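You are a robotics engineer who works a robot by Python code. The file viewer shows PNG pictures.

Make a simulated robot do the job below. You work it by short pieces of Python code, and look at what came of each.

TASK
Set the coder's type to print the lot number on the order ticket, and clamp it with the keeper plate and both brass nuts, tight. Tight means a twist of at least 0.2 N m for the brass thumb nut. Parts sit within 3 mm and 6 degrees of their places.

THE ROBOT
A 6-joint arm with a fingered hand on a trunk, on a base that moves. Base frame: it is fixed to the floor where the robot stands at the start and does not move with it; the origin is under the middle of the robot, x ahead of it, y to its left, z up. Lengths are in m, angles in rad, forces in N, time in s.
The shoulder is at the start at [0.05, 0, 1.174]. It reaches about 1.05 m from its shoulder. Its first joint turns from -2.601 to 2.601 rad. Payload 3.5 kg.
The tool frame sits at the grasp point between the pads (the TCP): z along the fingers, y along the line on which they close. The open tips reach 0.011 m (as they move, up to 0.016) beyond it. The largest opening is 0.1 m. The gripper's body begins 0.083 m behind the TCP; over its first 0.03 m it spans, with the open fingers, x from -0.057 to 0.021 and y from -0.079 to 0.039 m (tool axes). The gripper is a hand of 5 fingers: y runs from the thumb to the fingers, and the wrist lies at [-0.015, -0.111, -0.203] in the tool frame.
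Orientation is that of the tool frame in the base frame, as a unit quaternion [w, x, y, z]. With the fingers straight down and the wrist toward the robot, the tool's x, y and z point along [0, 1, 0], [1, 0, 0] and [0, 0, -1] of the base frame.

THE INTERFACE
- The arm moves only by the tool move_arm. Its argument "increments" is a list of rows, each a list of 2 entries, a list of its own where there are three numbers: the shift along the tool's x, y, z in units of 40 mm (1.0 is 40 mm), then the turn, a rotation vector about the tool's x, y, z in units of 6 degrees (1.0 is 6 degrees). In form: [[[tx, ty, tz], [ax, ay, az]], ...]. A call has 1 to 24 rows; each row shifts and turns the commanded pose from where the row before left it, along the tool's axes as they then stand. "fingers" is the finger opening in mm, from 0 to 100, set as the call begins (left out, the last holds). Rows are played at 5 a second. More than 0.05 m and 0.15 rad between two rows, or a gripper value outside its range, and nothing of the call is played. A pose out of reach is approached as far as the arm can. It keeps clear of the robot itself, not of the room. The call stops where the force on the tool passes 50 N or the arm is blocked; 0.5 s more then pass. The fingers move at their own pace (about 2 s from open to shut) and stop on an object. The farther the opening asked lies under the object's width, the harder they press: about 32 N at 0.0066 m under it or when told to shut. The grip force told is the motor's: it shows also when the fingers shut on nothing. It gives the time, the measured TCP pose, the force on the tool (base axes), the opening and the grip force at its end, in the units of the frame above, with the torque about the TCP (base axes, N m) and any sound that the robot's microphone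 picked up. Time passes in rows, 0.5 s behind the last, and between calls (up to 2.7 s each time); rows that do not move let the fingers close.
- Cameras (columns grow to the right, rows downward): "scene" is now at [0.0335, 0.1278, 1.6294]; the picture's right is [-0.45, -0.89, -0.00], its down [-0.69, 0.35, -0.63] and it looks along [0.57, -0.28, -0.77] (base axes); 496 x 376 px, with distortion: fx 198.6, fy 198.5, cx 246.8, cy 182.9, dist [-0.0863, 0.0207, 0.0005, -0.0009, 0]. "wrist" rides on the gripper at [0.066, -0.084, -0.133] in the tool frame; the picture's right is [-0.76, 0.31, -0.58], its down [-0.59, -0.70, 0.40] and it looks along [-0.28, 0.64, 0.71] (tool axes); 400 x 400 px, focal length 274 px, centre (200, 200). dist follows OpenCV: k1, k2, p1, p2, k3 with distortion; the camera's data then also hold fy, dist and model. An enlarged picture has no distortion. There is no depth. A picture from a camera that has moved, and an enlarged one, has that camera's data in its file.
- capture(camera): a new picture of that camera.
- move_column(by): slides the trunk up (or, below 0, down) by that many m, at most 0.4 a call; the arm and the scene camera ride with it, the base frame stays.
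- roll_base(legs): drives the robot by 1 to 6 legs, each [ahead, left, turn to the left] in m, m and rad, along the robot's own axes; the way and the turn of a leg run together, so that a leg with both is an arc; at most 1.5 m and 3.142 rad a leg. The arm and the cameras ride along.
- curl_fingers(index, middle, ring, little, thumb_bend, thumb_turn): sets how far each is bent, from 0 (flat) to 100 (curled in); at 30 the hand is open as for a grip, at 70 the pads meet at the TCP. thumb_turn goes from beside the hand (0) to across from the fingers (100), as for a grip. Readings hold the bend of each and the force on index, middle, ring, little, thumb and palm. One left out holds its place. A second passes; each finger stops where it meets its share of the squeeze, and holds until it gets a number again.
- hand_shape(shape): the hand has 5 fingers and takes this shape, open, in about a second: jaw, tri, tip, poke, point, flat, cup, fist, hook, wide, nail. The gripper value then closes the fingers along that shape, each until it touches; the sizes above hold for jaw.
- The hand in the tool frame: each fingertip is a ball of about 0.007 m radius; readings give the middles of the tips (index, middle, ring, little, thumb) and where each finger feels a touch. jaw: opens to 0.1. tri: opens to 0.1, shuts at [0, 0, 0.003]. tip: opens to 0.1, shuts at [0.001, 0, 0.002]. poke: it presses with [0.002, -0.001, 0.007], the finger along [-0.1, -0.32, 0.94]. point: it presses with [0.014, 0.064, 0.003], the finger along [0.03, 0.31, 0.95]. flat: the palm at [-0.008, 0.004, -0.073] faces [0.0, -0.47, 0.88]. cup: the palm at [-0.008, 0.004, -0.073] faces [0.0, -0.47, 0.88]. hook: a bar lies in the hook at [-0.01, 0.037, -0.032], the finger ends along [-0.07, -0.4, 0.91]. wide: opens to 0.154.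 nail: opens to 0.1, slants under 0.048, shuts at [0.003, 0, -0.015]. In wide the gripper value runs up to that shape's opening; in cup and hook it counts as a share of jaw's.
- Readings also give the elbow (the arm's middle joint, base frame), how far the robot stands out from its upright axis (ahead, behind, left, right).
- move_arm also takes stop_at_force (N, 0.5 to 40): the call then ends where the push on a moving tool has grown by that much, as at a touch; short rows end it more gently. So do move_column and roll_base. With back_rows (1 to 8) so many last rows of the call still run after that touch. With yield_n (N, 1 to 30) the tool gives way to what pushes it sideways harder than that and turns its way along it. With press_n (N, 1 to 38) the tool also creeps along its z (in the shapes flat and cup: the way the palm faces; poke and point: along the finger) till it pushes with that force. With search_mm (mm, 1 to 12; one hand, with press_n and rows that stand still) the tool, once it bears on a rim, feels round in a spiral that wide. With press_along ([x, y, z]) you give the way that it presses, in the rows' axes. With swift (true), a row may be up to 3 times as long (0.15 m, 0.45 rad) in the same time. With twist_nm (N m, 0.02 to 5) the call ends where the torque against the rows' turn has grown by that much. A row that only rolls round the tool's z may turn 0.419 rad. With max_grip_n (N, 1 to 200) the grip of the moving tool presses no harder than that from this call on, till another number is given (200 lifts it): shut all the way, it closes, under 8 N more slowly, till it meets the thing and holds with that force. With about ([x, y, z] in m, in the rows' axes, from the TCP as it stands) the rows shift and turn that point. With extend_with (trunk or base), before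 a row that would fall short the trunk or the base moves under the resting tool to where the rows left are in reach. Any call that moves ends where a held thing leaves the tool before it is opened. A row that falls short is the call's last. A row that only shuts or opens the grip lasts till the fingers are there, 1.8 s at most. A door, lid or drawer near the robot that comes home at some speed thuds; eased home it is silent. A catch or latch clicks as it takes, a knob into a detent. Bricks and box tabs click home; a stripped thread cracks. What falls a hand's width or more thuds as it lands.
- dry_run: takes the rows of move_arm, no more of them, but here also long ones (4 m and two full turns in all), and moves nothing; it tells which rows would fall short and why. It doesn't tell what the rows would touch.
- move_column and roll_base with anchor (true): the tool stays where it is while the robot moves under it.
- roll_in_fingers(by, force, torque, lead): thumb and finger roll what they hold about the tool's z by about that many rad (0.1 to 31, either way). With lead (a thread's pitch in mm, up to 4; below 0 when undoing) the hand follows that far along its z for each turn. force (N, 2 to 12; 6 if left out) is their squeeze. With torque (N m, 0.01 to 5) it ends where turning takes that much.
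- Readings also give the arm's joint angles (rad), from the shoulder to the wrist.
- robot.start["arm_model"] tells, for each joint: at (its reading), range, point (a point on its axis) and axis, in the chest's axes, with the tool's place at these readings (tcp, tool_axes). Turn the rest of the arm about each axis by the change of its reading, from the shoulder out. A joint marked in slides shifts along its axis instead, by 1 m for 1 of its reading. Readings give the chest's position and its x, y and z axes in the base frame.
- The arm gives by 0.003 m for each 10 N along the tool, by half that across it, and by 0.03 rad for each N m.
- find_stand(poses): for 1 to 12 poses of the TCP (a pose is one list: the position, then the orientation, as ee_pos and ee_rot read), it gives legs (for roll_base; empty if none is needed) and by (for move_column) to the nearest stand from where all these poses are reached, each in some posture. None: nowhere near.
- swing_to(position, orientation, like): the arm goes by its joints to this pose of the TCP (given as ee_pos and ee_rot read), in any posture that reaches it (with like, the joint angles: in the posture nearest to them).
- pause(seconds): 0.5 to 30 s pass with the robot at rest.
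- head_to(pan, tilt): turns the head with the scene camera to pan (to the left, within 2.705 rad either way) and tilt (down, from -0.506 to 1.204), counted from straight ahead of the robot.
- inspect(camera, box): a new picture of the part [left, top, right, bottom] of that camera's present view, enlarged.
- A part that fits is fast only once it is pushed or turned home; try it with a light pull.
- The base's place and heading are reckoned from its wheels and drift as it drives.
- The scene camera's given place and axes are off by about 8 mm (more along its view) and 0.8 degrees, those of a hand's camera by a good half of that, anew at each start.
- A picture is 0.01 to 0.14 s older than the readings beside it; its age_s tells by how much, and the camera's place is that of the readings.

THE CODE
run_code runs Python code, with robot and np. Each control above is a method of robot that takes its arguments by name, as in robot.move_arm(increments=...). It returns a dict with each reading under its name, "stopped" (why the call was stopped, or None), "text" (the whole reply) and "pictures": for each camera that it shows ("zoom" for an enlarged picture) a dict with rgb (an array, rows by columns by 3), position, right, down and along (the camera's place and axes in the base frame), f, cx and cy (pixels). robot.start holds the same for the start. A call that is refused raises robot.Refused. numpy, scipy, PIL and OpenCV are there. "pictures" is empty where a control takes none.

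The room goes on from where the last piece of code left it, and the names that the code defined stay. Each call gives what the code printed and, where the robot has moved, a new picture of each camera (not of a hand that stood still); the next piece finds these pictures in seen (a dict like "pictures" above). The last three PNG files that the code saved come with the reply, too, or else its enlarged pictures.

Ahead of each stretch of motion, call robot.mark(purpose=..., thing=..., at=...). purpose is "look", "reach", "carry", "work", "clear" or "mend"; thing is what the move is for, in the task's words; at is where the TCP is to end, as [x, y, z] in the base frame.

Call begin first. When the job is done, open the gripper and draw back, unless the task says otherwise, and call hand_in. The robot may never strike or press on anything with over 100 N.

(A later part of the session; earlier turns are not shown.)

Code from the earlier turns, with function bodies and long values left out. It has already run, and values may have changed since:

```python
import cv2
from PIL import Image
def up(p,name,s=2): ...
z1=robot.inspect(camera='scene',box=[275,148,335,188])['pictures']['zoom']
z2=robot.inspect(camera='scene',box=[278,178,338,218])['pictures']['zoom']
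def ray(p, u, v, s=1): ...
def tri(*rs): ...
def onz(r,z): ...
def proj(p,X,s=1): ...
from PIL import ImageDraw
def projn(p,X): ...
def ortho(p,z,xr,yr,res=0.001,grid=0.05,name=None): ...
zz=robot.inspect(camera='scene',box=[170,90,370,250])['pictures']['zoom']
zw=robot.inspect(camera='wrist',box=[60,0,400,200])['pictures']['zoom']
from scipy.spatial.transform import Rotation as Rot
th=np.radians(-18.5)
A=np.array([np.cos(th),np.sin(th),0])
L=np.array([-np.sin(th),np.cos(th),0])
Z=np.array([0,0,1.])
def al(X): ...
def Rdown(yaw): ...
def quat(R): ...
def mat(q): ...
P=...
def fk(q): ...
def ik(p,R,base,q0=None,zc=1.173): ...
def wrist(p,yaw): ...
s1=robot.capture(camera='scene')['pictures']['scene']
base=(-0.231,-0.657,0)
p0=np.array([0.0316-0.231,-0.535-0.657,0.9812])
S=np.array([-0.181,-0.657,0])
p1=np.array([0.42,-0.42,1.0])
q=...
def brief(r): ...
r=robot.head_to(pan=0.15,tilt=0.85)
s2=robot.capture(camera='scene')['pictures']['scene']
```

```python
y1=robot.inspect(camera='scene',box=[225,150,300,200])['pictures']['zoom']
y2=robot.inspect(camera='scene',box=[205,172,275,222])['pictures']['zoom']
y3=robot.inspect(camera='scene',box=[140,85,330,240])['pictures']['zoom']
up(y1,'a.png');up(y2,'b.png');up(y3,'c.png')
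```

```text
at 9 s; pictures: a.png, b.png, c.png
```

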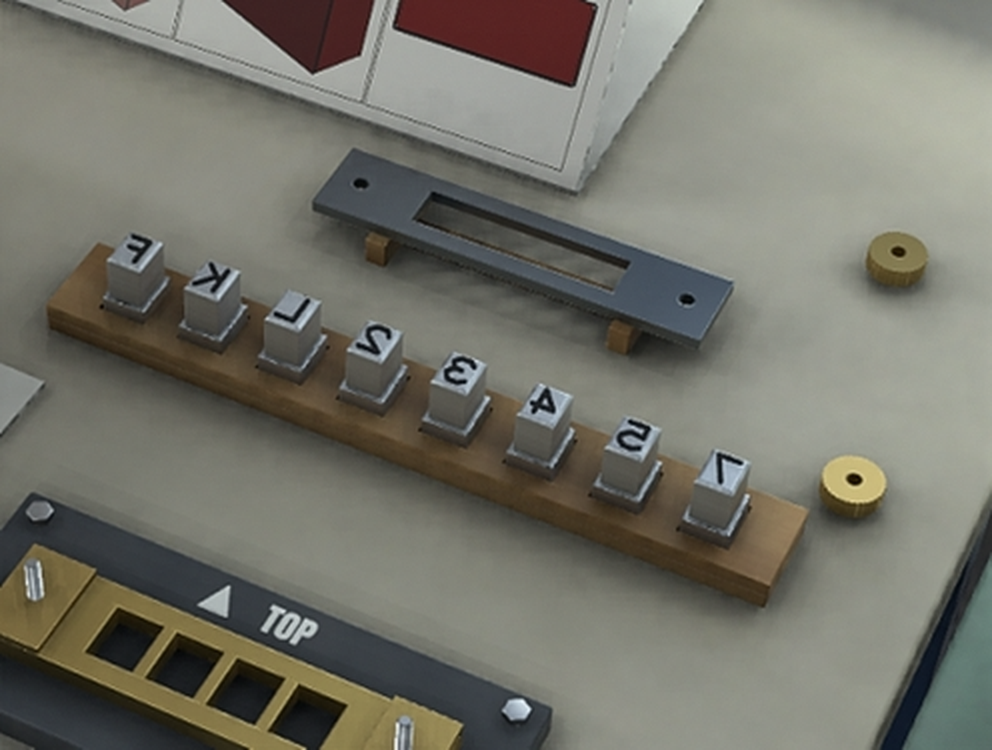

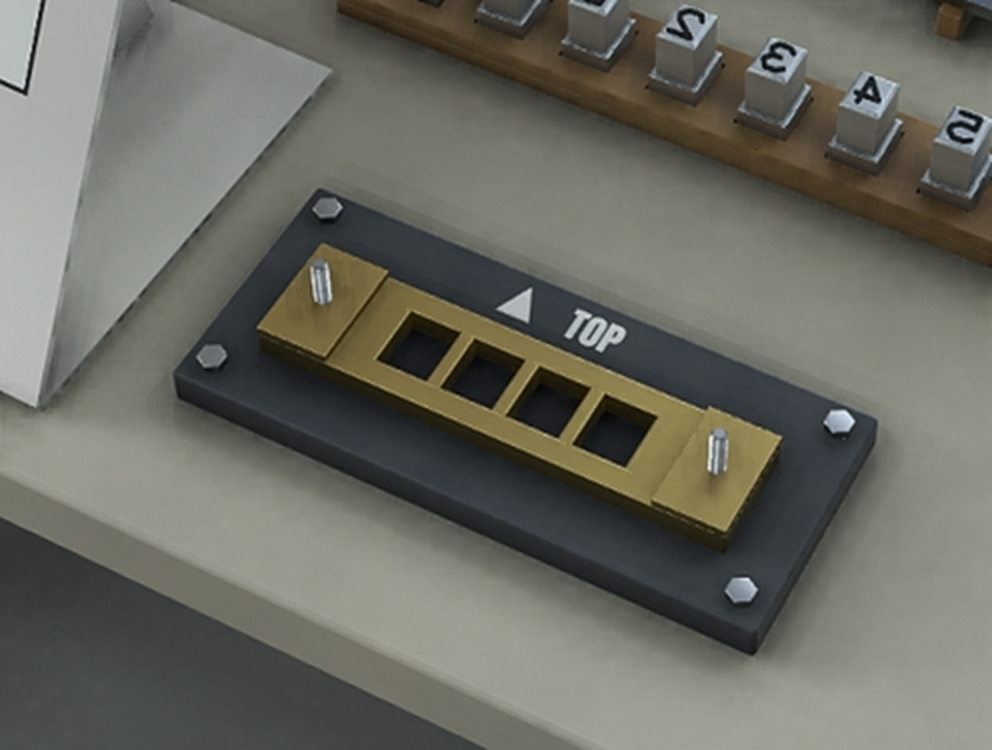

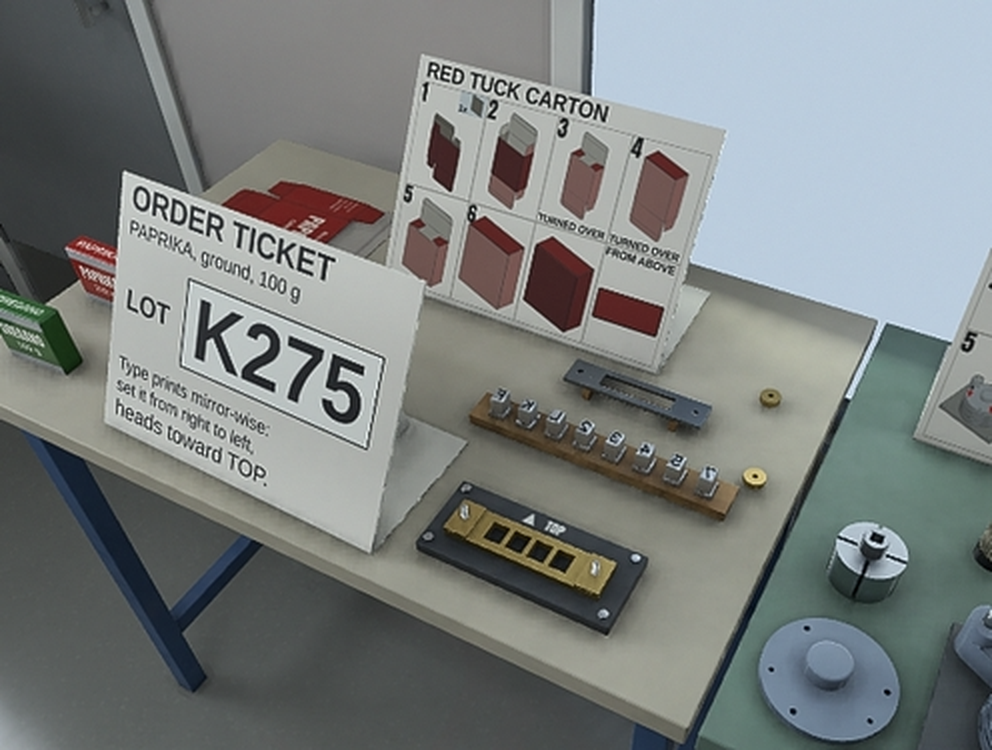

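```python
T={}
for k,(a,b) in {'7':((742,338),(727,465)),'5':((636,350),(635,433)),'2':((299,384),(378,338)),'L':((186,394),(295,307)),'K':((74,404),(215,277)),'holeR':((470,191),(686,299)),'nut1':((784,293),(854,479)),'nut2':((577,45),(898,251)),'plFR':((525,228),(699,338)),'plBR':((491,151),(734,281))}.items():
    X,e=tri(ray(z1,*a,2),ray(y1,*b,2));T[k]=X; print(k,X,al(X),e)
for k,(a,b) in {'studR':((732,268),(719,433)),'studL':((220,324),(320,264)),'b1':((731,202),(839,421)),'b2':((829,409),(741,589)),'b3':((80,272),(327,207)),'b4':((145,487),(211,355)),'pkBL':((289,326),(411,312)),'pkFR':((633,358),(627,466)),'pkBR':((607,293),(659,415)),'pkFL':((312,393),(378,358)),'cFR':((785,363),(727,530)),'cBL':((144,308),(325,243)),'baseFR':((872,442),(757,632)),'baseFRb':((857,470),(753,655))}.items():
    X,e=tri(ray(z2,*a,2),ray(y2,*b,2));T[k]=X; print(k,X,al(X),e)
for k,(a,b) in {'tTR':((525,293),(425,282)),'tBR':((523,583),(371,552)),'tTL':((76,325),(123,172)),'cTR':((571,57),(726,130)),'cBR':((569,303),(658,373)),'tabFR':((880,562),(686,727))}.items():
    X,e=tri(ray(zz,*a,2),ray(y3,*b,2));T[k]=X; print(k,X,al(X),e)
```

```text
7 [ 0.514  -0.5541  0.8716] [ 0.6632 -0.3624  0.8716] [0.0028, 0.0028]
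5 [ 0.5236 -0.5172  0.874 ] [ 0.6607 -0.3243  0.874 ] [0.003, 0.003]
2 [ 0.5608 -0.4099  0.8738] [ 0.6618 -0.2108  0.8738] [0.0029, 0.0029]
L [ 0.5726 -0.3738  0.8749] [ 0.6616 -0.1728  0.8749] [0.0031, 0.0031]
K [ 0.5842 -0.3383  0.876 ] [ 0.6614 -0.1355  0.876 ] [0.0032, 0.0032]
holeR [ 0.6272 -0.5349  0.8504] [ 0.7645 -0.3082  0.8504] [0.0032, 0.0032]
nut1 [ 0.5431 -0.6084  0.8411] [ 0.7081 -0.4046  0.8411] [0.0036, 0.0036]
nut2 [ 0.68   -0.6261  0.842 ] [ 0.8435 -0.378   0.842 ] [0.0031, 0.0031]
plFR [ 0.6043 -0.5414  0.8499] [ 0.7448 -0.3217  0.8499] [0.0027, 0.0027]
plBR [ 0.6412 -0.5547  0.8502] [ 0.7841 -0.3226  0.8502] [0.0029, 0.0029]
studR [ 0.3681 -0.4445  0.878 ] [ 0.4901 -0.3048  0.878 ] [0.0037, 0.0037]
studL [ 0.4181 -0.2976  0.8799] [ 0.4909 -0.1496  0.8799] [0.0035, 0.0035]
b1 [ 0.4012 -0.4836  0.8486] [ 0.534  -0.3313  0.8486] [0.0039, 0.0039]
b2 [ 0.3276 -0.4579  0.8484] [ 0.456  -0.3303  0.8484] [0.0039, 0.0039]
b3 [ 0.4681 -0.2871  0.8513] [ 0.535  -0.1237  0.8513] [0.0035, 0.0035]
b4 [ 0.3946 -0.2613  0.851 ] [ 0.4571 -0.1226  0.851 ] [0.0037, 0.0037]
pkBL [ 0.42   -0.3286  0.8567] [ 0.5026 -0.1784  0.8567] [0.0037, 0.0037]
pkFR [ 0.3659 -0.4139  0.8551] [ 0.4783 -0.2764  0.8551] [0.0033, 0.0033]
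pkBR [ 0.388  -0.4218  0.8561] [ 0.5018 -0.2769  0.8561] [0.0032, 0.0032]
pkFL [ 0.3978 -0.321   0.8562] [ 0.4791 -0.1782  0.8562] [0.0033, 0.0033]
cFR [ 0.3431 -0.4508  0.8579] [ 0.4684 -0.3186  0.8579] [0.0033, 0.0033]
cBL [ 0.4437 -0.2923  0.86  ] [ 0.5135 -0.1364  0.86  ] [0.0033, 0.0033]
baseFR [ 0.3148 -0.4649  0.8437] [ 0.446  -0.341   0.8437] [0.0038, 0.0038]
baseFRb [ 0.3141 -0.4642  0.8303] [ 0.4451 -0.3406  0.8303] [0.0037, 0.0037]
tTR [ 0.5118 -0.2544  1.0952] [ 0.5661 -0.0789  1.0952] [0.0029, 0.0029]
tBR [ 0.3739 -0.202   0.8372] [ 0.4187 -0.0729  0.8372] [0.0032, 0.0032]
tTL [0.6443 0.1143 1.1018] [0.5748 0.3129 1.1018] [0.0026, 0.0026]
cTR [ 0.8441 -0.5304  1.0955] [ 0.9688 -0.2352  1.0955] [0.0015, 0.0015]
cBR [ 0.7059 -0.4841  0.8345] [ 0.8231 -0.2351  0.8345] [0.0017, 0.0017]
tabFR [ 0.2288 -0.5493  0.8291] [ 0.3913 -0.4483  0.8291] [0.0058, 0.0058]
at 9 s; pictures: none, as the robot has not moved
```

```python
from scipy.interpolate import PchipInterpolator, CubicSpline
from scipy.spatial.transform import Slerp
ST={'r':r}
def cur():
    r=ST['r']; return np.array(r['ee_pos'],float), mat(r['ee_rot'])
def W(a,l,z): return A*a+L*l+Z*z
def torows(ps,Rs,p0=None,R0=None):
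    if p0 is None: p0,R0=cur()
    rows=[]
    for p,R in zip(ps,Rs):
        rows.append([(R0.T@(p-p0)/0.04).tolist(),(Rot.from_matrix(R0.T@R).as_rotvec()/np.radians(6)).tolist()]); p0,R0=p,R
    return rows
def plan(pts,R1=None,step=0.03,n=None,ease=True,rspan=(0,1)):
    p0,R0=cur(); R1=R0 if R1 is None else R1
    Q=np.array([p0]+[np.array(p,float) for p in pts]); s=np.r_[0,np.cumsum(np.linalg.norm(np.diff(Q,axis=0),axis=1)+1e-6)]
    f=PchipInterpolator(s,Q@np.stack([A,L,Z],1)); ang=np.linalg.norm(Rot.from_matrix(R0.T@R1).as_rotvec())
    if n is None: n=int(min(24,max(np.ceil(s[-1]/step*(1.25 if ease else 1)),np.ceil(ang/0.1/(rspan[1]-rspan[0])),1)))
    w=np.ones(n)
    if ease and n>=5: w[0]=0.5;w[-1]=0.3;w[-2]=0.7
    u=np.cumsum(w)/w.sum()
    ps=f(u*s[-1])@np.stack([A,L,Z],0)
    sl=Slerp([0,1],Rot.from_matrix([R0,R1])); Rs=sl(np.clip((u-rspan[0])/(rspan[1]-rspan[0]),0,1)).as_matrix()
    return ps,Rs
def go(pts,R1=None,step=0.03,n=None,ease=True,rspan=(0,1),hold=0,**kw):
    ps,Rs=plan(pts,R1,step,n,ease,rspan)
    rows=torows(ps,Rs)+[[[0,0,0],[0,0,0]]]*hold
    r=robot.move_arm(increments=rows,**kw); ST['r']=r; brief(r); print('  al',al(np.array(r['ee_pos'])))
    return r
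robot.mark(purpose='reach',thing='type K',at=W(0.42,-0.36,1.0).tolist())
r=robot.hand_shape(shape='tip'); ST['r']=r; print(r['text'])
S=np.array([-0.183,-0.667,0]); p0,R0=cur(); p1=W(0.44,-0.36,0.99)
a0=np.arctan2(*(p0-S)[1::-1]);a1=np.arctan2(*(p1-S)[1::-1]);r0=np.linalg.norm((p0-S)[:2]);r1=np.linalg.norm((p1-S)[:2]); print(a0,a1,r0,r1)
```

```text
time_s: 9.6
ee_pos: [-0.2001, -1.2032, 0.9815]
ee_rot: [0.001, 0.706, 0.708, 0.001]
ft_force: [-0.3, -0.5, 0.3]
wrist_torque: [-0.02, 0.0, 0.03]
opening: 0.0997
gripper_force: 0.0
shape: tip
bend: [30.0, 87.0, 89.0, 90.0, 29.0, 98.0]
finger forces: [0.0, 0.1, 0.0, 0.0, 0.0, 0.1]
fingertips: [[0.0011, 0.055, 0.0003], [-0.0089, -0.0085, -0.026], [-0.0237, -0.0137, -0.033], [-0.0345, -0.0125, -0.0398], [-0.0002, -0.0577, 0.0026]]
joint angles: [1.798, 1.59, 0.0, 0.086, 0.635, -1.723, -1.74]
elbow: [-0.2863, -1.1209, 1.1774]
trunk travel left (down, up): [-0.669, 0.041]
robot x, y, heading: [-0.2329, -0.667, 0.004]
stands out: [0.31, 0.342, 0.31, 0.599]
chest position: [-0.236, -0.6686, 1.1733]
chest axes: [[1.0, 0.0032, 0.0021], [-0.0032, 1.0, 0.0006], [-0.0021, -0.0006, 1.0]]
head pan, tilt: [0.148, 0.848]
-1.602676607286155 0.3654767647463615 0.5364725994866839 0.5204035805091212
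at 10 s; pictures: scene, wrist
```

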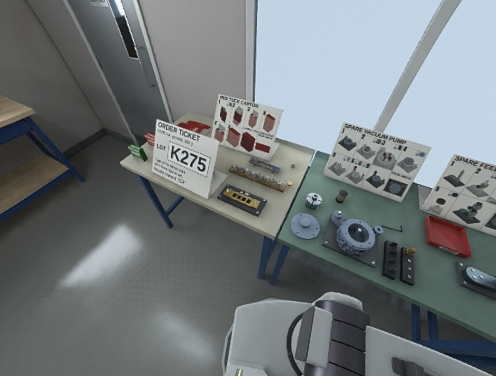

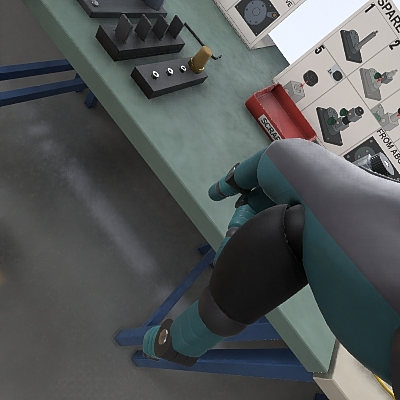

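```python
CAL=[]
def toolcam(p,r=None):
    r=ST['r'] if r is None else r
    P0,R0=np.array(r['ee_pos']),mat(r['ee_rot'])
    return R0.T@(p['position']-P0), R0.T@np.stack([p['right'],p['down'],p['along']],1)
w0=robot.capture(camera='wrist')['pictures']['wrist']; print(toolcam(w0))
ft=np.array(ST['r']['fingertips']); P0,R0=cur()
def tipzoom(i,name,half=33):
    r=ST['r']; P0,R0=cur(); X=P0+R0@np.array(r['fingertips'][i]); w=robot.capture(camera='wrist')['pictures']['wrist']; u,v=proj(w,X)
    z=robot.inspect(camera='wrist',box=[int(max(0,u-half)),int(max(0,v-half)),int(min(400,u+half)),int(min(400,v+half))])['pictures']['zoom']
    im=Image.fromarray(z['rgb']); im=im.resize((im.width*2,im.height*2),Image.LANCZOS); d=ImageDraw.Draw(im)
    c=proj(z,X,2); rad=0.007/((X-z['position'])@z['along'])*z['f']*2
    d.ellipse([c[0]-rad,c[1]-rad,c[0]+rad,c[1]+rad],outline=(255,0,0)); d.point(tuple(c),fill=(255,0,0)); im.save(name); print(c,rad,{k:z[k] for k in('f','cx','cy')})
    return z
ti0=tipzoom(0,'a.png'); tt0=tipzoom(4,'b.png'); r_open=ST['r']
```

```text
(array([ 0.0655, -0.0827, -0.1341]), array([[-0.7576, -0.5886, -0.2823],
       [ 0.3063, -0.7024,  0.6426],
       [-0.5765,  0.4003,  0.7123]]))
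[402.918  402.8385] 114.69815962551067 {'f': 1658.7, 'cx': 90.9, 'cy': 242.4}
[408.6349 402.4594] 175.86224906550206 {'f': 1658.7, 'cx': 472.7, 'cy': -751.5}
at 10 s; pictures: a.png, b.png
```

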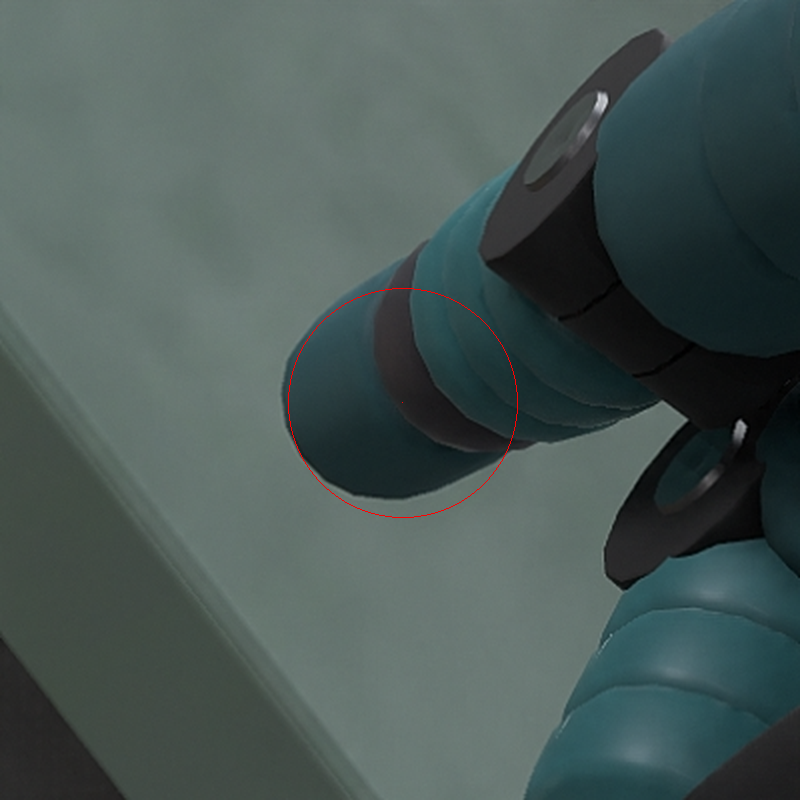

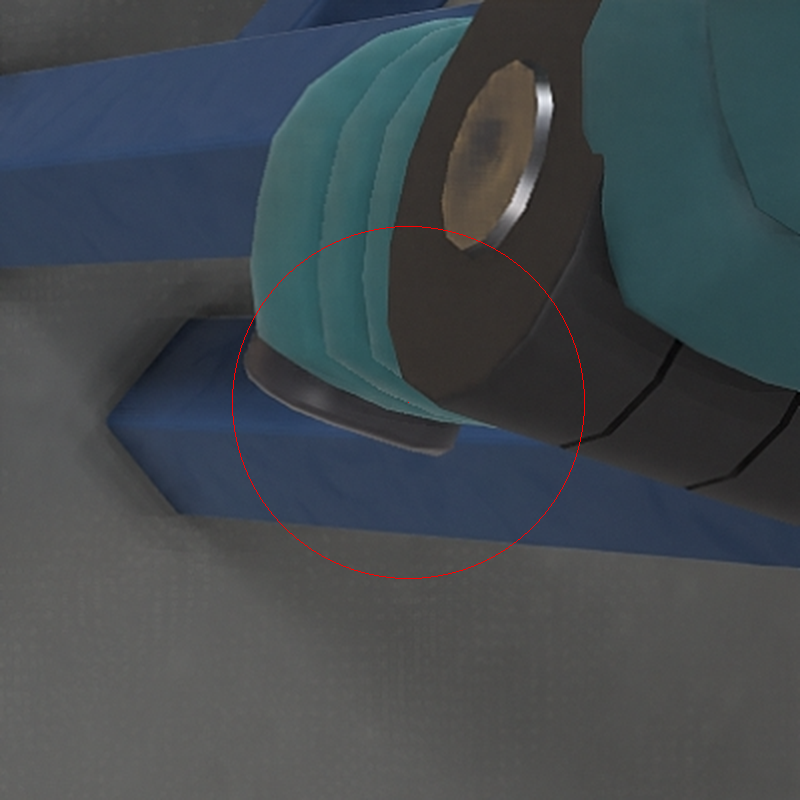

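```python
p0,R0=cur(); p1=W(0.59,-0.41,0.97); yaw1=th+np.radians(58)
a1=np.arctan2(*(p1-S)[1::-1]);r1=np.linalg.norm((p1-S)[:2])
w=np.ones(24);w[0]=0.7;w[-1]=0.5;w[-2]=0.9;u=np.cumsum(w)/w.sum()
ps=[S+np.array([(r0+(r1-r0)*t)*np.cos(a0+(a1-a0)*t),(r0+(r1-r0)*t)*np.sin(a0+(a1-a0)*t),p0[2]+(p1[2]-p0[2])*t+0.035*np.sin(np.pi*t)]) for t in u]
Rs=[Rdown(yaw1*t) for t in u]
rows=torows(ps,Rs); print(max(np.linalg.norm(x[0]) for x in rows)*0.04)
d=robot.dry_run(increments=rows); print(d['text'])
```

```text
0.046798133639292194
would fall short: row 2, 3, 4, 5, 6, 7, 8, 9, 10, 11, 12, 13, 17, 18, 19, 20, 21, 22, 23, 24 (row 2: the arm would meet the robot's body; short by 0.022 m and 0.017 rad; another posture of the arm reaches the last pose; with extend_with the robot looks for a place from which the rows are in reach)
fingertips at the last pose, as now bent (base frame): [[0.472, -0.541, 0.97], [0.43, -0.589, 0.996], [0.435, -0.604, 1.003], [0.443, -0.612, 1.01], [0.386, -0.613, 0.967]]
at 10 s; pictures: scene, wrist
```

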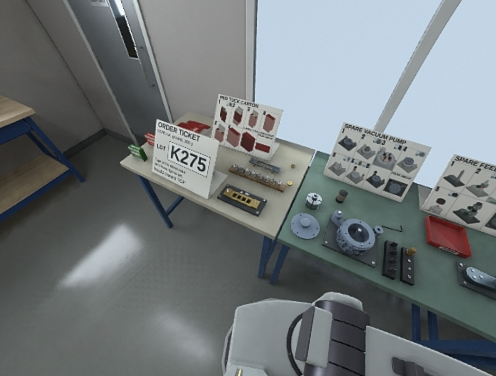

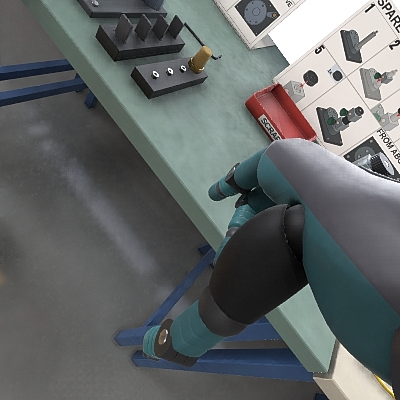

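```python
base=(-0.233,-0.667,0.004)
q=np.array(ST['r']['joint angles'])
for p,R in list(zip(ps,Rs))[::2]:
    q,e=ik(p,R,base,q0=q);print(q)
def arc(p1,yaw1,bul,dz,n=24):
    a1=np.arctan2(*(p1-S)[1::-1]);r1=np.linalg.norm((p1-S)[:2])
    w=np.ones(n);w[0]=0.7;w[-1]=0.5;w[-2]=0.9;u=np.cumsum(w)/w.sum()
    rr=lambda t:r0+(r1-r0)*t+bul*np.sin(np.pi*t)
    ps=[S+np.array([rr(t)*np.cos(a0+(a1-a0)*t),rr(t)*np.sin(a0+(a1-a0)*t),p0[2]+(p1[2]-p0[2])*t+dz*np.sin(np.pi*t)]) for t in u]
    return ps,[Rdown(yaw1*t) for t in u]
for bul,dz in ((0.06,0.03),(0.12,0.03),(0.06,0.0),(0.0,0.0)):
    ps_,Rs_=arc(p1,yaw1,bul,dz); rows=torows(ps_,Rs_)
    print(bul,dz,max(np.linalg.norm(x[0]) for x in rows)*0.04, robot.dry_run(increments=rows)['text'].split('\n')[0])
```

```text
[ 1.7507  1.595   0.      0.0859  0.6404 -1.709  -1.7136]
[ 1.6021  1.6101  0.      0.0834  0.6471 -1.6675 -1.633 ]
[ 1.4519  1.6236  0.      0.0807  0.6489 -1.6236 -1.5525]
[ 1.3     1.6346  0.      0.0779  0.6459 -1.5768 -1.4726]
[ 1.1464  1.6421  0.      0.0749  0.638  -1.5265 -1.3931]
[ 0.9911  1.6453  0.      0.0718  0.6254 -1.4727 -1.3141]
[ 0.834   1.6439  0.      0.0686  0.6082 -1.4152 -1.2352]
[ 0.6752  1.6378  0.      0.0654  0.5864 -1.3544 -1.1555]
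[ 0.5145  1.6272  0.      0.0625  0.5601 -1.2908 -1.0742]
[ 0.3522  1.6128  0.      0.0599  0.529  -1.2253 -0.9899]
[ 0.1883  1.5955  0.      0.058   0.4926 -1.1591 -0.9012]
[ 0.0312  1.5774  0.      0.0569  0.4524 -1.0973 -0.8114]
0.06 0.03 0.048804762686816175 would fall short: row 2, 3, 4, 5, 6, 7, 8, 9, 10, 11, 12, 13, 14, 17, 18, 19, 20, 21, 22, 23, 24 (row 2: the arm would meet the robot's body; short by 0.011 m and 0.0 rad; another posture of the arm reaches the last pose; with extend_with the robot looks for a place from which the rows are in reach)
0.12 0.03 0.05307347471330365 would fall short: row 2, 3, 4, 5, 6, 7, 8, 9, 10, 11, 12, 13, 14, 15, 16, 17, 18, 19, 20, 21, 22, 23, 24 (row 2: the arm would meet the robot's body; short by 0.007 m and 0.0 rad; another posture of the arm reaches the last pose; with extend_with the robot looks for a place from which the rows are in reach)
0.06 0.0 0.04874629855287355 every row is in reach
0.0 0.0 0.04652248282248439 every row is in reach
at 10 s; pictures: scene, wrist
```

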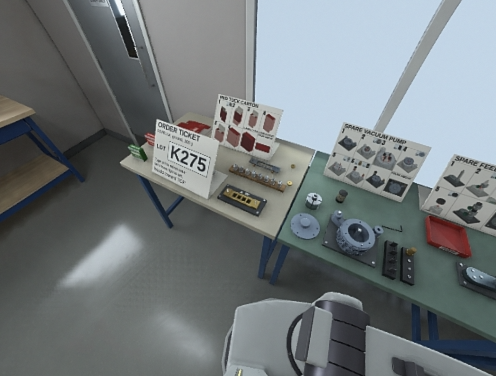

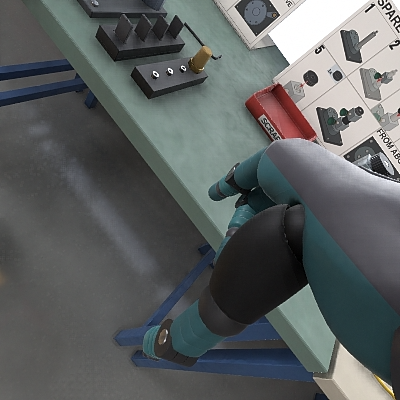

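```python
for a,b in (((393,283),(716,459)),((412,249),(823,498)),((320,293),(686,386)),((322,328),(629,395))):
    X,e=tri(ray(s1,*a,2),ray(s2,*b,2)); print(al(X),e)
ps_,Rs_=arc(p1,yaw1,0.02,0.0,n=8)
way=[(W(0.6,-0.2,0.94),th),(W(0.661,-0.135,0.91),th),(W(0.661,-0.135,0.865),th),(W(0.49,-0.266,0.91),th),(W(0.49,-0.266,0.865),th),(W(0.49,-0.188,0.865),th),(W(0.663,-0.362,0.865),th),(W(0.764,-0.23,0.845),th),(W(0.764,-0.23,0.92),th),(W(0.49,-0.227,0.86),th),(W(0.708,-0.405,0.84),th+0.3),(W(0.49,-0.305,0.87),th),(W(0.844,-0.378,0.84),th+0.3),(W(0.49,-0.15,0.87),th)]
rows=torows(ps_+[w[0] for w in way],Rs_+[Rdown(w[1]) for w in way])
try: print(robot.dry_run(increments=rows)['text'].split('\n')[0])
except Exception as e: print(e)
```

```text
[ 0.476  -0.7381  0.9557] [0.011, 0.011]
[ 0.5181 -0.9583  0.9204] [0.0037, 0.0037]
[ 0.6676 -0.6589  0.9333] [0.003, 0.003]
[ 0.5945 -0.5469  0.9168] [0.0042, 0.0042]
every row is in reach
at 10 s; pictures: scene, wrist
```

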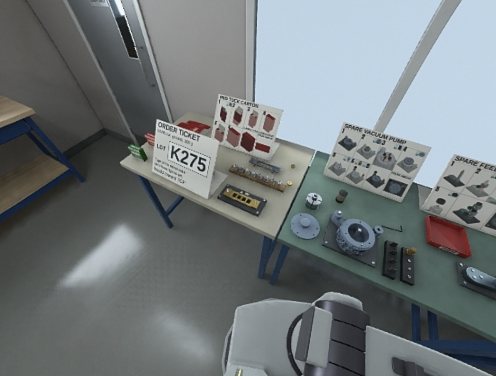

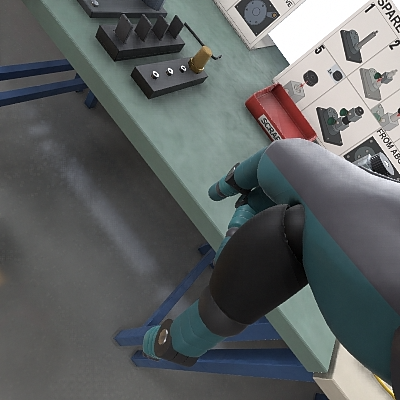

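```python
y4=robot.inspect(camera='scene',box=[285,180,425,290])['pictures']['zoom']; up(y4,'a.png')
sc0=robot.start['pictures']['scene']
im=Image.fromarray(sc0['rgb'][130:220,340:460]).resize((960,720),Image.LANCZOS); im.save('b.png')
```

```text
at 10 s; pictures: a.png, b.png
```

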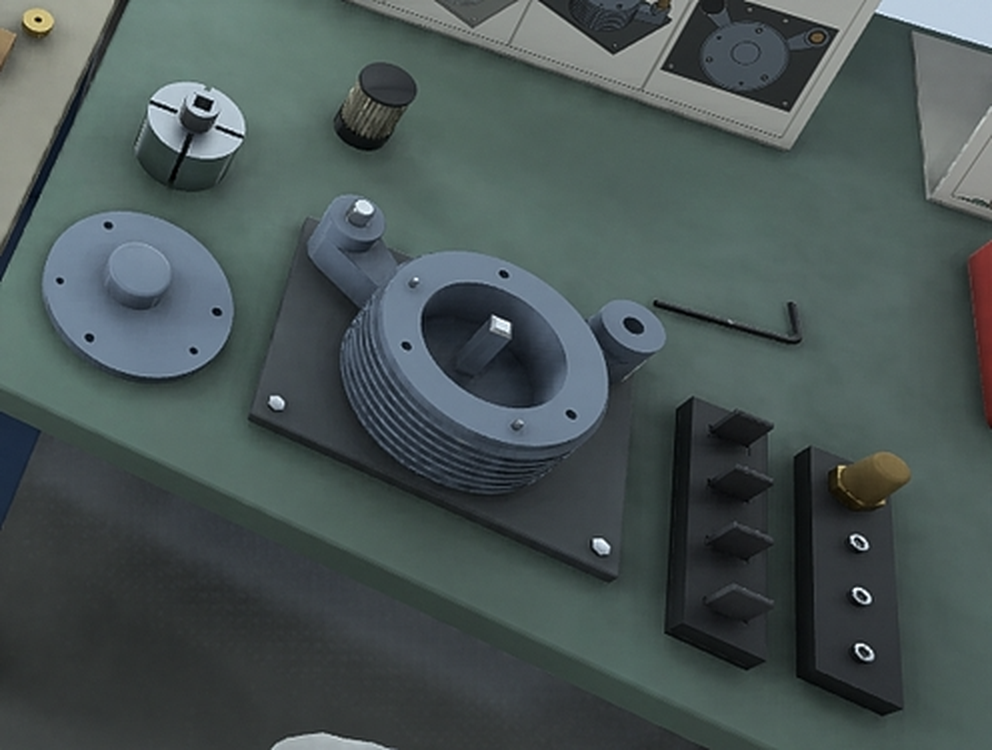

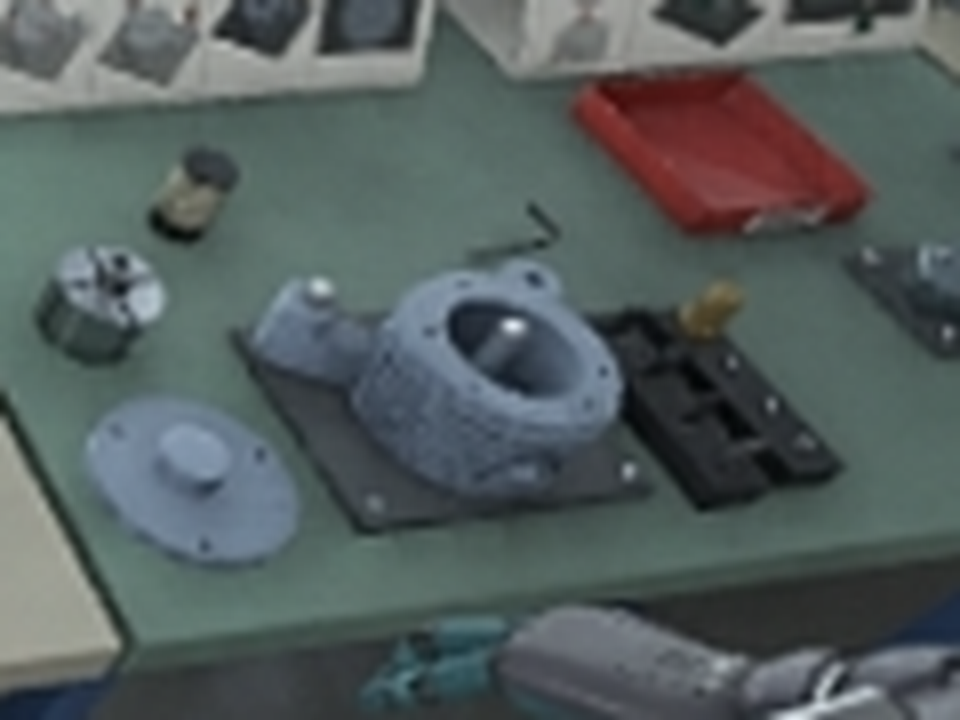

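```python
hs=[]
for a,b in (((513,326),(501,325)),((319,289),(363,208)),((725,293),(890,466)),((212,166),(388,83)),((120,264),(202,102))):
    X,e=tri(ray(sc0,340+a[0]/8,130+a[1]/8),ray(y4,*b,2)); print(al(X),e); hs.append(X[2])
if max(hs)<0.935:
    ps_,Rs_=arc(p1,yaw1,0.0,0.0); rows=torows(ps_,Rs_)
    robot.mark(purpose='reach',thing='type K',at=p1.tolist())
    r=robot.move_arm(increments=rows,fingers=36); ST['r']=r; print(r['text'])
```

```text
[ 0.5255 -0.7597  0.9181] [0.0044, 0.0044]
[ 0.5943 -0.6719  0.8945] [0.0035, 0.0035]
[ 0.5655 -0.998   0.8753] [0.0041, 0.0041]
[ 0.7261 -0.6708  0.8867] [0.0035, 0.0035]
[ 0.6393 -0.5486  0.8899] [0.003, 0.003]
time_s: 15.6
ee_pos: [0.4311, -0.5761, 0.9692]
ee_rot: [0.001, 0.429, 0.903, 0.0]
ft_force: [0.5, -0.3, 0.2]
wrist_torque: [0.0, 0.03, -0.01]
opening: 0.0351
gripper_force: 0.2
shape: tip
bend: [55.0, 91.0, 93.0, 96.0, 56.0, 100.0]
finger forces: [0.1, 0.0, 0.0, 0.1, 0.0, 0.0]
fingertips: [[-0.0004, 0.0247, 0.0034], [-0.0088, -0.012, -0.0319], [-0.0242, -0.0164, -0.0406], [-0.0337, -0.0162, -0.0488], [-0.0001, -0.0265, 0.003]]
joint angles: [-0.012, 1.569, 0.0, 0.058, 0.442, -1.077, -0.785]
elbow: [0.2536, -0.6617, 1.1723]
joints allow a turn about the tool's z of: [2.618, -1.571]
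trunk travel left (down, up): [-0.669, 0.041]
robot x, y, heading: [-0.2329, -0.667, 0.004]
stands out: [0.72, 0.342, 0.31, 0.31]
chest position: [-0.2344, -0.6665, 1.1731]
chest axes: [[1.0, 0.0033, 0.0006], [-0.0033, 1.0, -0.0007], [-0.0006, 0.0007, 1.0]]
head pan, tilt: [0.148, 0.848]
at 16 s; pictures: scene, wrist
```

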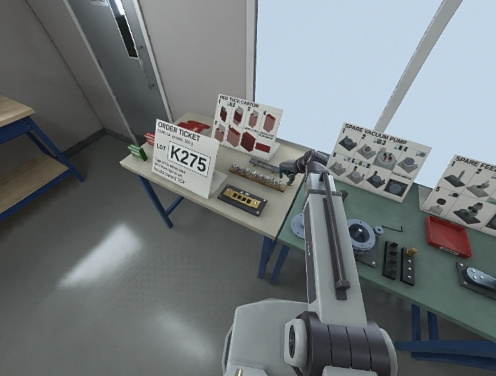

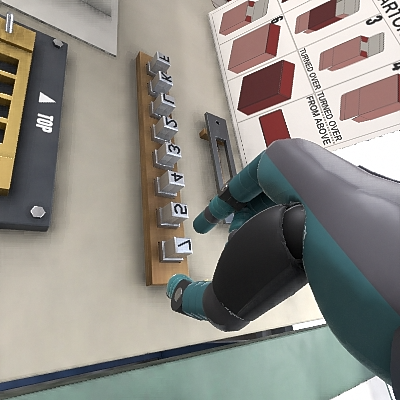

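```python
import time
V={}
def mosaic(name,box=(0,0,400,400),t=80):
    w=robot.capture(camera='wrist')['pictures']['wrist']; s=5
    out=cv2.resize(w['rgb'],(2000,2000),interpolation=cv2.INTER_CUBIC)
    for y in range(box[1],box[3],t):
        for x in range(box[0],box[2],t):
            z=robot.inspect(camera='wrist',box=[x,y,x+t,y+t])['pictures']['zoom']
            assert abs(z['f']/w['f']-5)<0.01 and abs(z['cx']-(200-x)*5)<1, (z['f'],z['cx'],x)
            out[y*5:y*5+400,x*5:x*5+400]=z['rgb']
    m=dict(w); m.update(rgb=out,f=z['f'],cx=1000.,cy=1000.); m['r']=ST['r']; V[name]=m; return m
def crop(m,box,name,s=None,marks=None,grid=True):
    x0,y0,x1,y1=[int(b) for b in box]; s=s or max(1,round(900/max(x1-x0,y1-y0),1))
    im=Image.fromarray(m['rgb']).crop((x0,y0,x1,y1)).resize((int((x1-x0)*s),int((y1-y0)*s)),Image.LANCZOS); d=ImageDraw.Draw(im)
    if grid:
        g=50 if x1-x0<700 else 100
        for x in range(-(-x0//g)*g,x1,g): d.line([((x-x0)*s,0),((x-x0)*s,8)],fill=(255,0,0)); d.text(((x-x0)*s+2,8),str(x),fill=(255,0,0))
        for y in range(-(-y0//g)*g,y1,g): d.line([(0,(y-y0)*s),(8,(y-y0)*s)],fill=(255,0,0)); d.text((10,(y-y0)*s-5),str(y),fill=(255,0,0))
    for mk in marks or []:
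        mk=np.atleast_2d(mk); q=[((u-x0)*s,(v-y0)*s) for u,v in mk]
        if len(q)==1: (u,v),=q; d.line([(u-6,v),(u+6,v)],fill=(255,0,0)); d.line([(u,v-6),(u,v+6)],fill=(255,0,0))
        else: d.line(q,fill=(255,0,0))
    im.save(name); print(name,'origin',x0,y0,'scale',s)
t0=time.time(); m=mosaic('v1',(0,0,240,320)); print(time.time()-t0)
crop(m,(650,200,1250,900),'a.png',s=1.5); crop(m,(650,800,1250,1600),'b.png',s=1.25); crop(m,(0,0,500,1200),'c.png',s=1)
```

```text
8.017616510391235
a.png origin 650 200 scale 1.5
b.png origin 650 800 scale 1.25
c.png origin 0 0 scale 1
at 16 s; pictures: a.png, b.png, c.png
```

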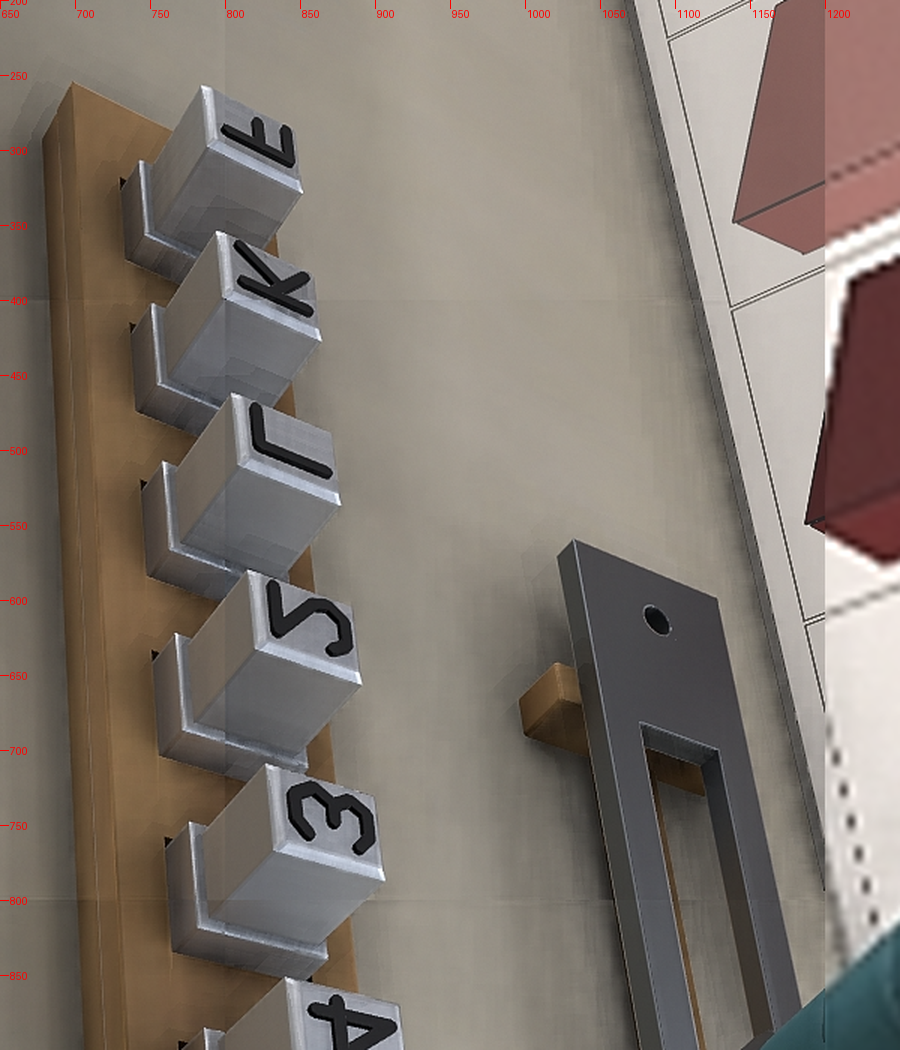

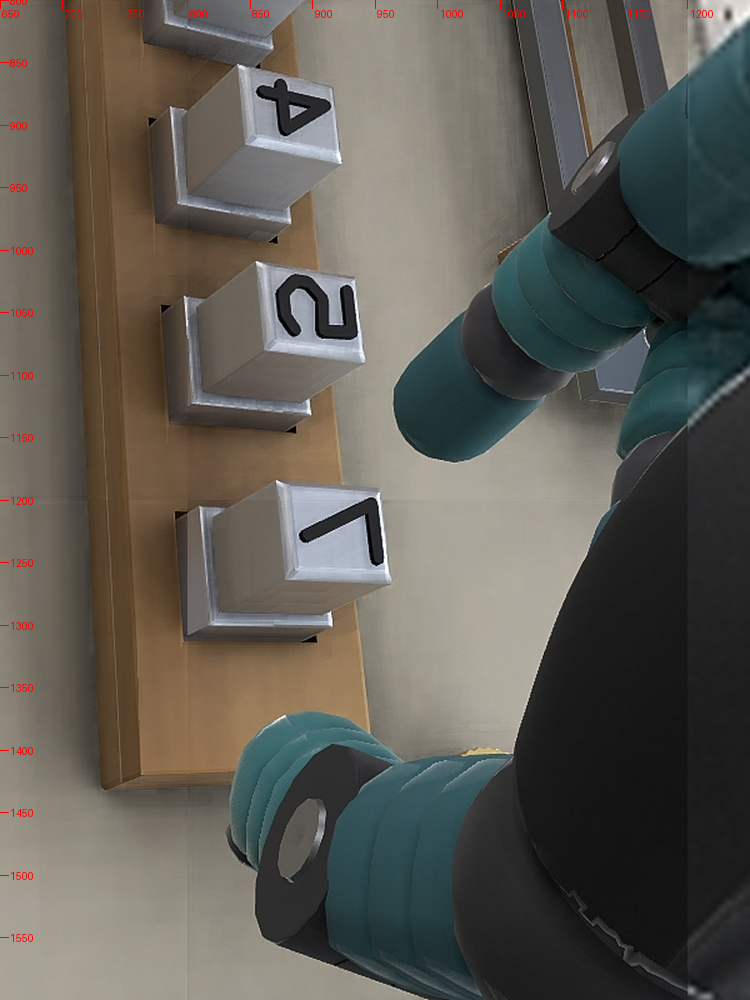

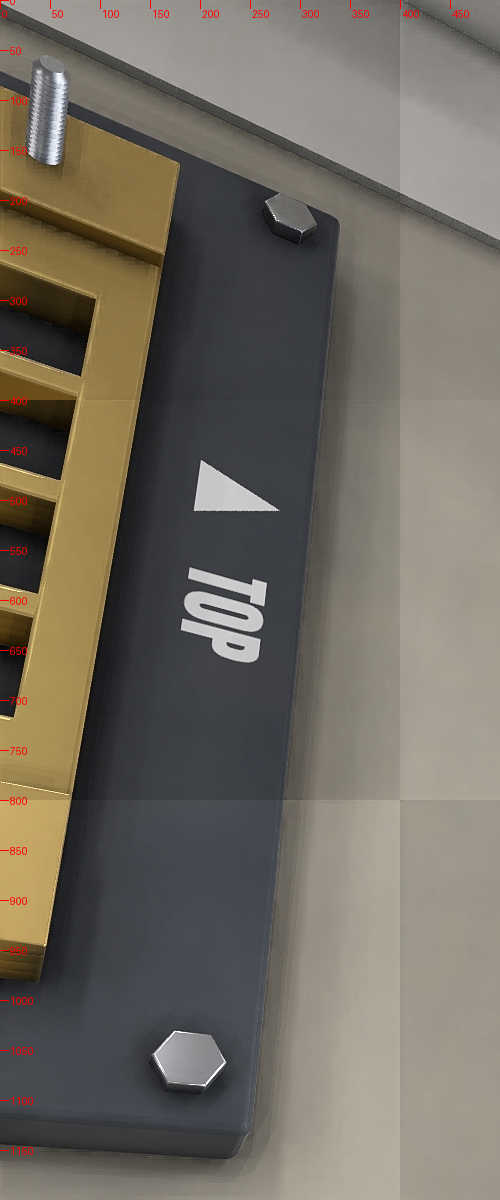

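```python
y5=robot.inspect(camera='scene',box=[270,140,340,200])['pictures']['zoom']
im=Image.fromarray(y5['rgb']); im=im.resize((im.width*2,im.height*2),Image.LANCZOS); d=ImageDraw.Draw(im)
P0,R0=cur()
for nm,x in {'tcp':[0,0,0],'cam':[0.066,-0.084,-0.133],'wr':[-0.015,-0.111,-0.203],'idx':ST['r']['fingertips'][0],'thumb':ST['r']['fingertips'][4]}.items():
    X=P0+R0@np.array(x); c=proj(y5,X,2); rad=0.02/((X-y5['position'])@y5['along'])*y5['f']*2
    if nm in('cam','wr'): d.ellipse([c[0]-rad,c[1]-rad,c[0]+rad,c[1]+rad],outline=(255,0,0))
    d.text(tuple(c),'.'+nm,fill=(255,255,0))
im.save('a.png')
```

```text
at 16 s; pictures: a.png
```

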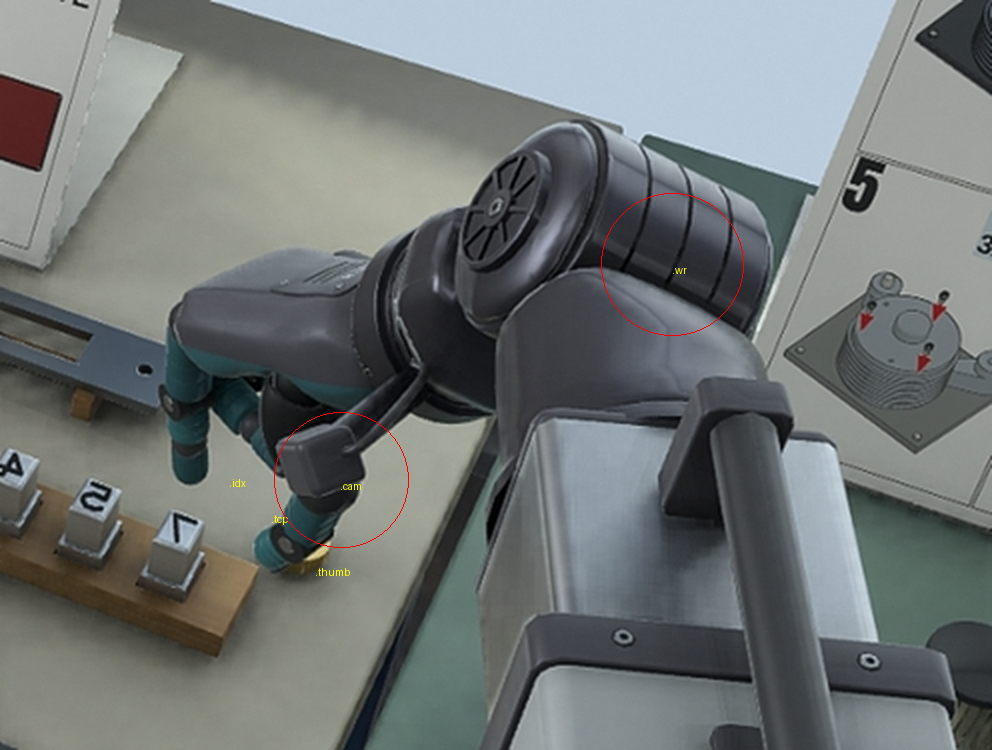

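```python
def Rt(yaw,tilt=0):
    # tilt>0: the hand's top leans to the right (toward tool -x)
    return Rdown(yaw)@Rot.from_rotvec([0,np.radians(tilt),0]).as_matrix()
R=Rt(th,8); print(al(R@np.array([0,0,-0.2])))
p2=W(0.56,-0.235,0.95)
robot.mark(purpose='reach',thing='type K',at=p2.tolist())
r=go([p2],R,n=11)
m=mosaic('v2',(0,0,320,400))
crop(m,(0,0,2000,2000),'a.png',s=0.5)
```

```text
[-0.     -0.0278  0.1981]
t 18.1 stop None pos [0.4537, -0.4016, 0.9514] rot [-0.041, 0.808, 0.585, 0.056] F [-0.6, 0.1, -0.3] T [0.02, 0.0, 0.0] open 0.0351 grip 0.0
  al [ 0.5577 -0.2369  0.9514]
a.png origin 0 0 scale 0.5
at 18 s; pictures: scene, wrist, a.png
```

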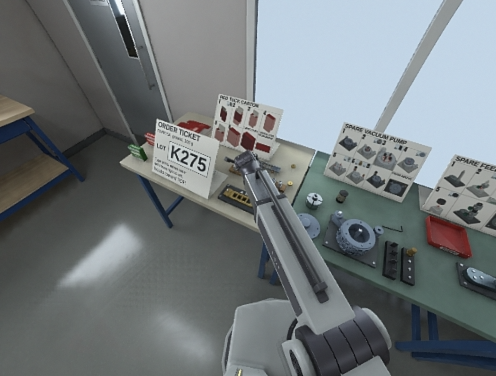

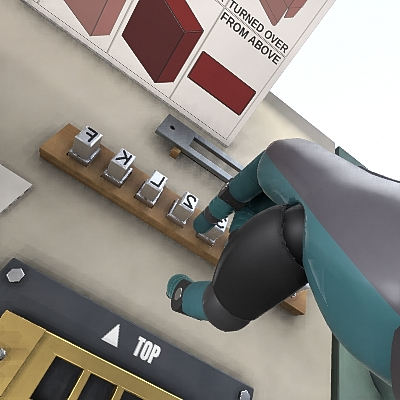

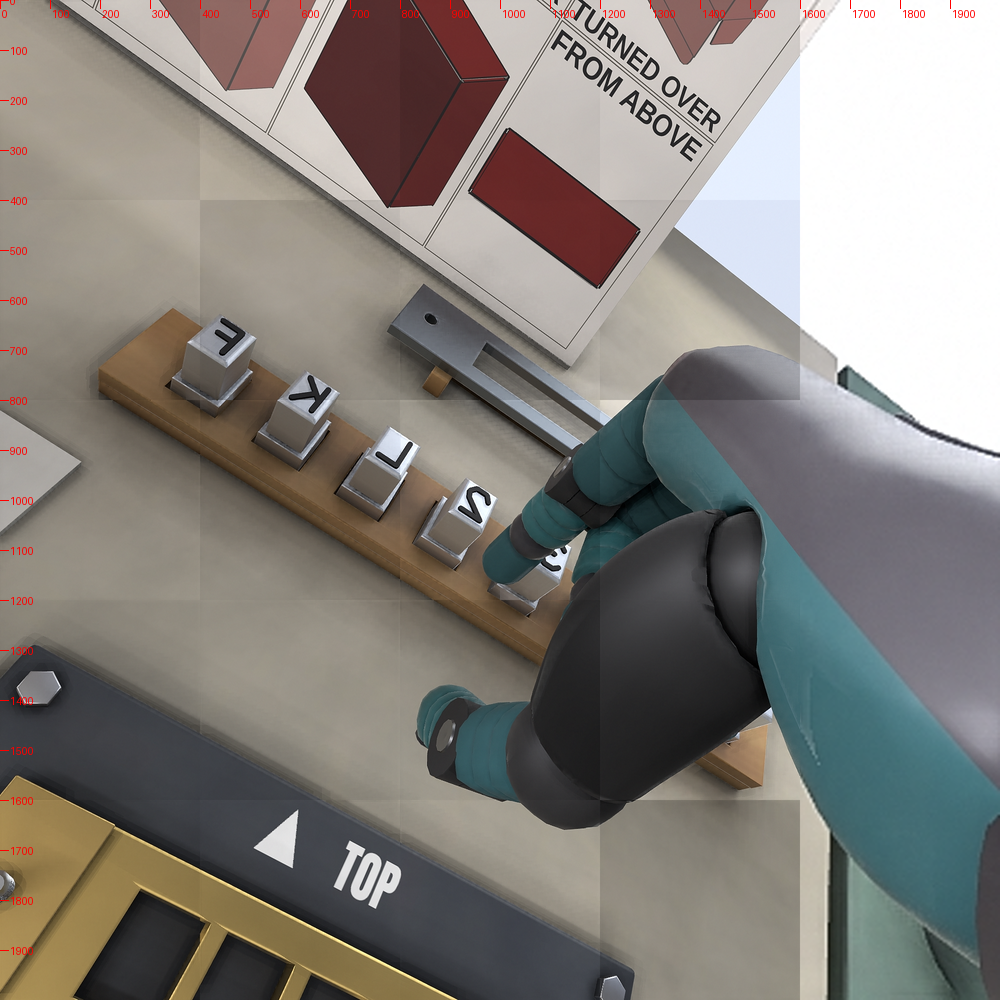

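```python
c=robot.capture(camera='wrist'); print([k for k in c.keys()]); w=c['pictures']['wrist']; print(w['position'],V['v2']['position'],c.get('ee_pos'),c.get('ee_rot'))
def Rc(m): 
    R=np.stack([m['right'],m['down'],m['along']],1); u,s,vt=np.linalg.svd(R); return u@vt
CAM={'x':np.zeros(6)}   # correction in the camera's own axes: shift, rotvec
def cam(m,x=None,dv=None):
    x=CAM['x'] if x is None else x
    R0=Rc(m); R=R0@Rot.from_rotvec(x[3:]).as_matrix(); p=m['position']+R0@x[:3]
    if dv is None: dv=m.get('dv')
    if dv is not None: p=p+dv[:3]; R=Rot.from_rotvec(dv[3:]).as_matrix()@R
    return dict(rgb=m['rgb'],f=m['f'],cx=m['cx'],cy=m['cy'],position=p,right=R[:,0],down=R[:,1],along=R[:,2])
OBS={}
def ob(k,v,u,vv,s=2.0): OBS.setdefault(k,{})[v]=(float(u),float(vv),s)
for k,(a,b) in {'F':((820,290),(456,672)),'K':((830,389),(624,786)),'L':((841,498),(788,896)),'2':((853,615),(946,1002)),'holeL':((1088,613),(862,636)),'triA':((279,510),(594,1620)),'triB':((201,460),(508,1694)),'triC':((194,510),(584,1736)),'bBL':((290,211),(76,1374)),'bBR':((189,1057),(1226,1974)),'pk4BL':((96,297),(276,1768)),'plBL':((1129,599),(848,568)),'plFL':((1033,560),(776,652)),'rackFL':((699,255),(194,742))}.items():
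    ob(k,'v1',*a,4); ob(k,'v2',*b,4)
for k,o in OBS.items():
    X,e=tri(*[ray(cam(V[v]),*uv[:2]) for v,uv in o.items()]); print(k,al(X),e)
crop(V['v2'],(300,580,1100,1200),'a.png',s=1.3); crop(V['v2'],(0,1280,1000,2000),'b.png',s=1.1)
```

```text
['stopped', 'text', 'taken', 'pictures']
[ 0.3902 -0.3311  1.0931] [ 0.3902 -0.3311  1.0931] None None
F [ 0.6428 -0.1223  0.8914] [0.0011, 0.0011]
K [ 0.6428 -0.1572  0.8899] [0.001, 0.001]
L [ 0.6427 -0.1932  0.8887] [0.001, 0.001]
2 [ 0.642  -0.2298  0.8882] [0.0009, 0.0009]
holeL [ 0.7452 -0.175   0.8662] [0.0006, 0.0006]
triA [ 0.5229 -0.227   0.862 ] [0.0007, 0.0007]
triB [ 0.5088 -0.2206  0.8623] [0.0009, 0.0009]
triC [ 0.5084 -0.2334  0.8621] [0.0008, 0.0008]
bBL [ 0.5197 -0.1458  0.8666] [0.0008, 0.0008]
bBR [ 0.5172 -0.3482  0.864 ] [0.0017, 0.0017]
pk4BL [ 0.4884 -0.1973  0.8716] [0.0012, 0.0012]
plBL [ 0.7648 -0.1623  0.8661] [0.0002, 0.0002]
plFL [ 0.7263 -0.1606  0.8644] [0.0005, 0.0005]
rackFL [ 0.622  -0.0888  0.8616] [0.0002, 0.0002]
a.png origin 300 580 scale 1.3
b.png origin 0 1280 scale 1.1
at 18 s; pictures: a.png, b.png
```

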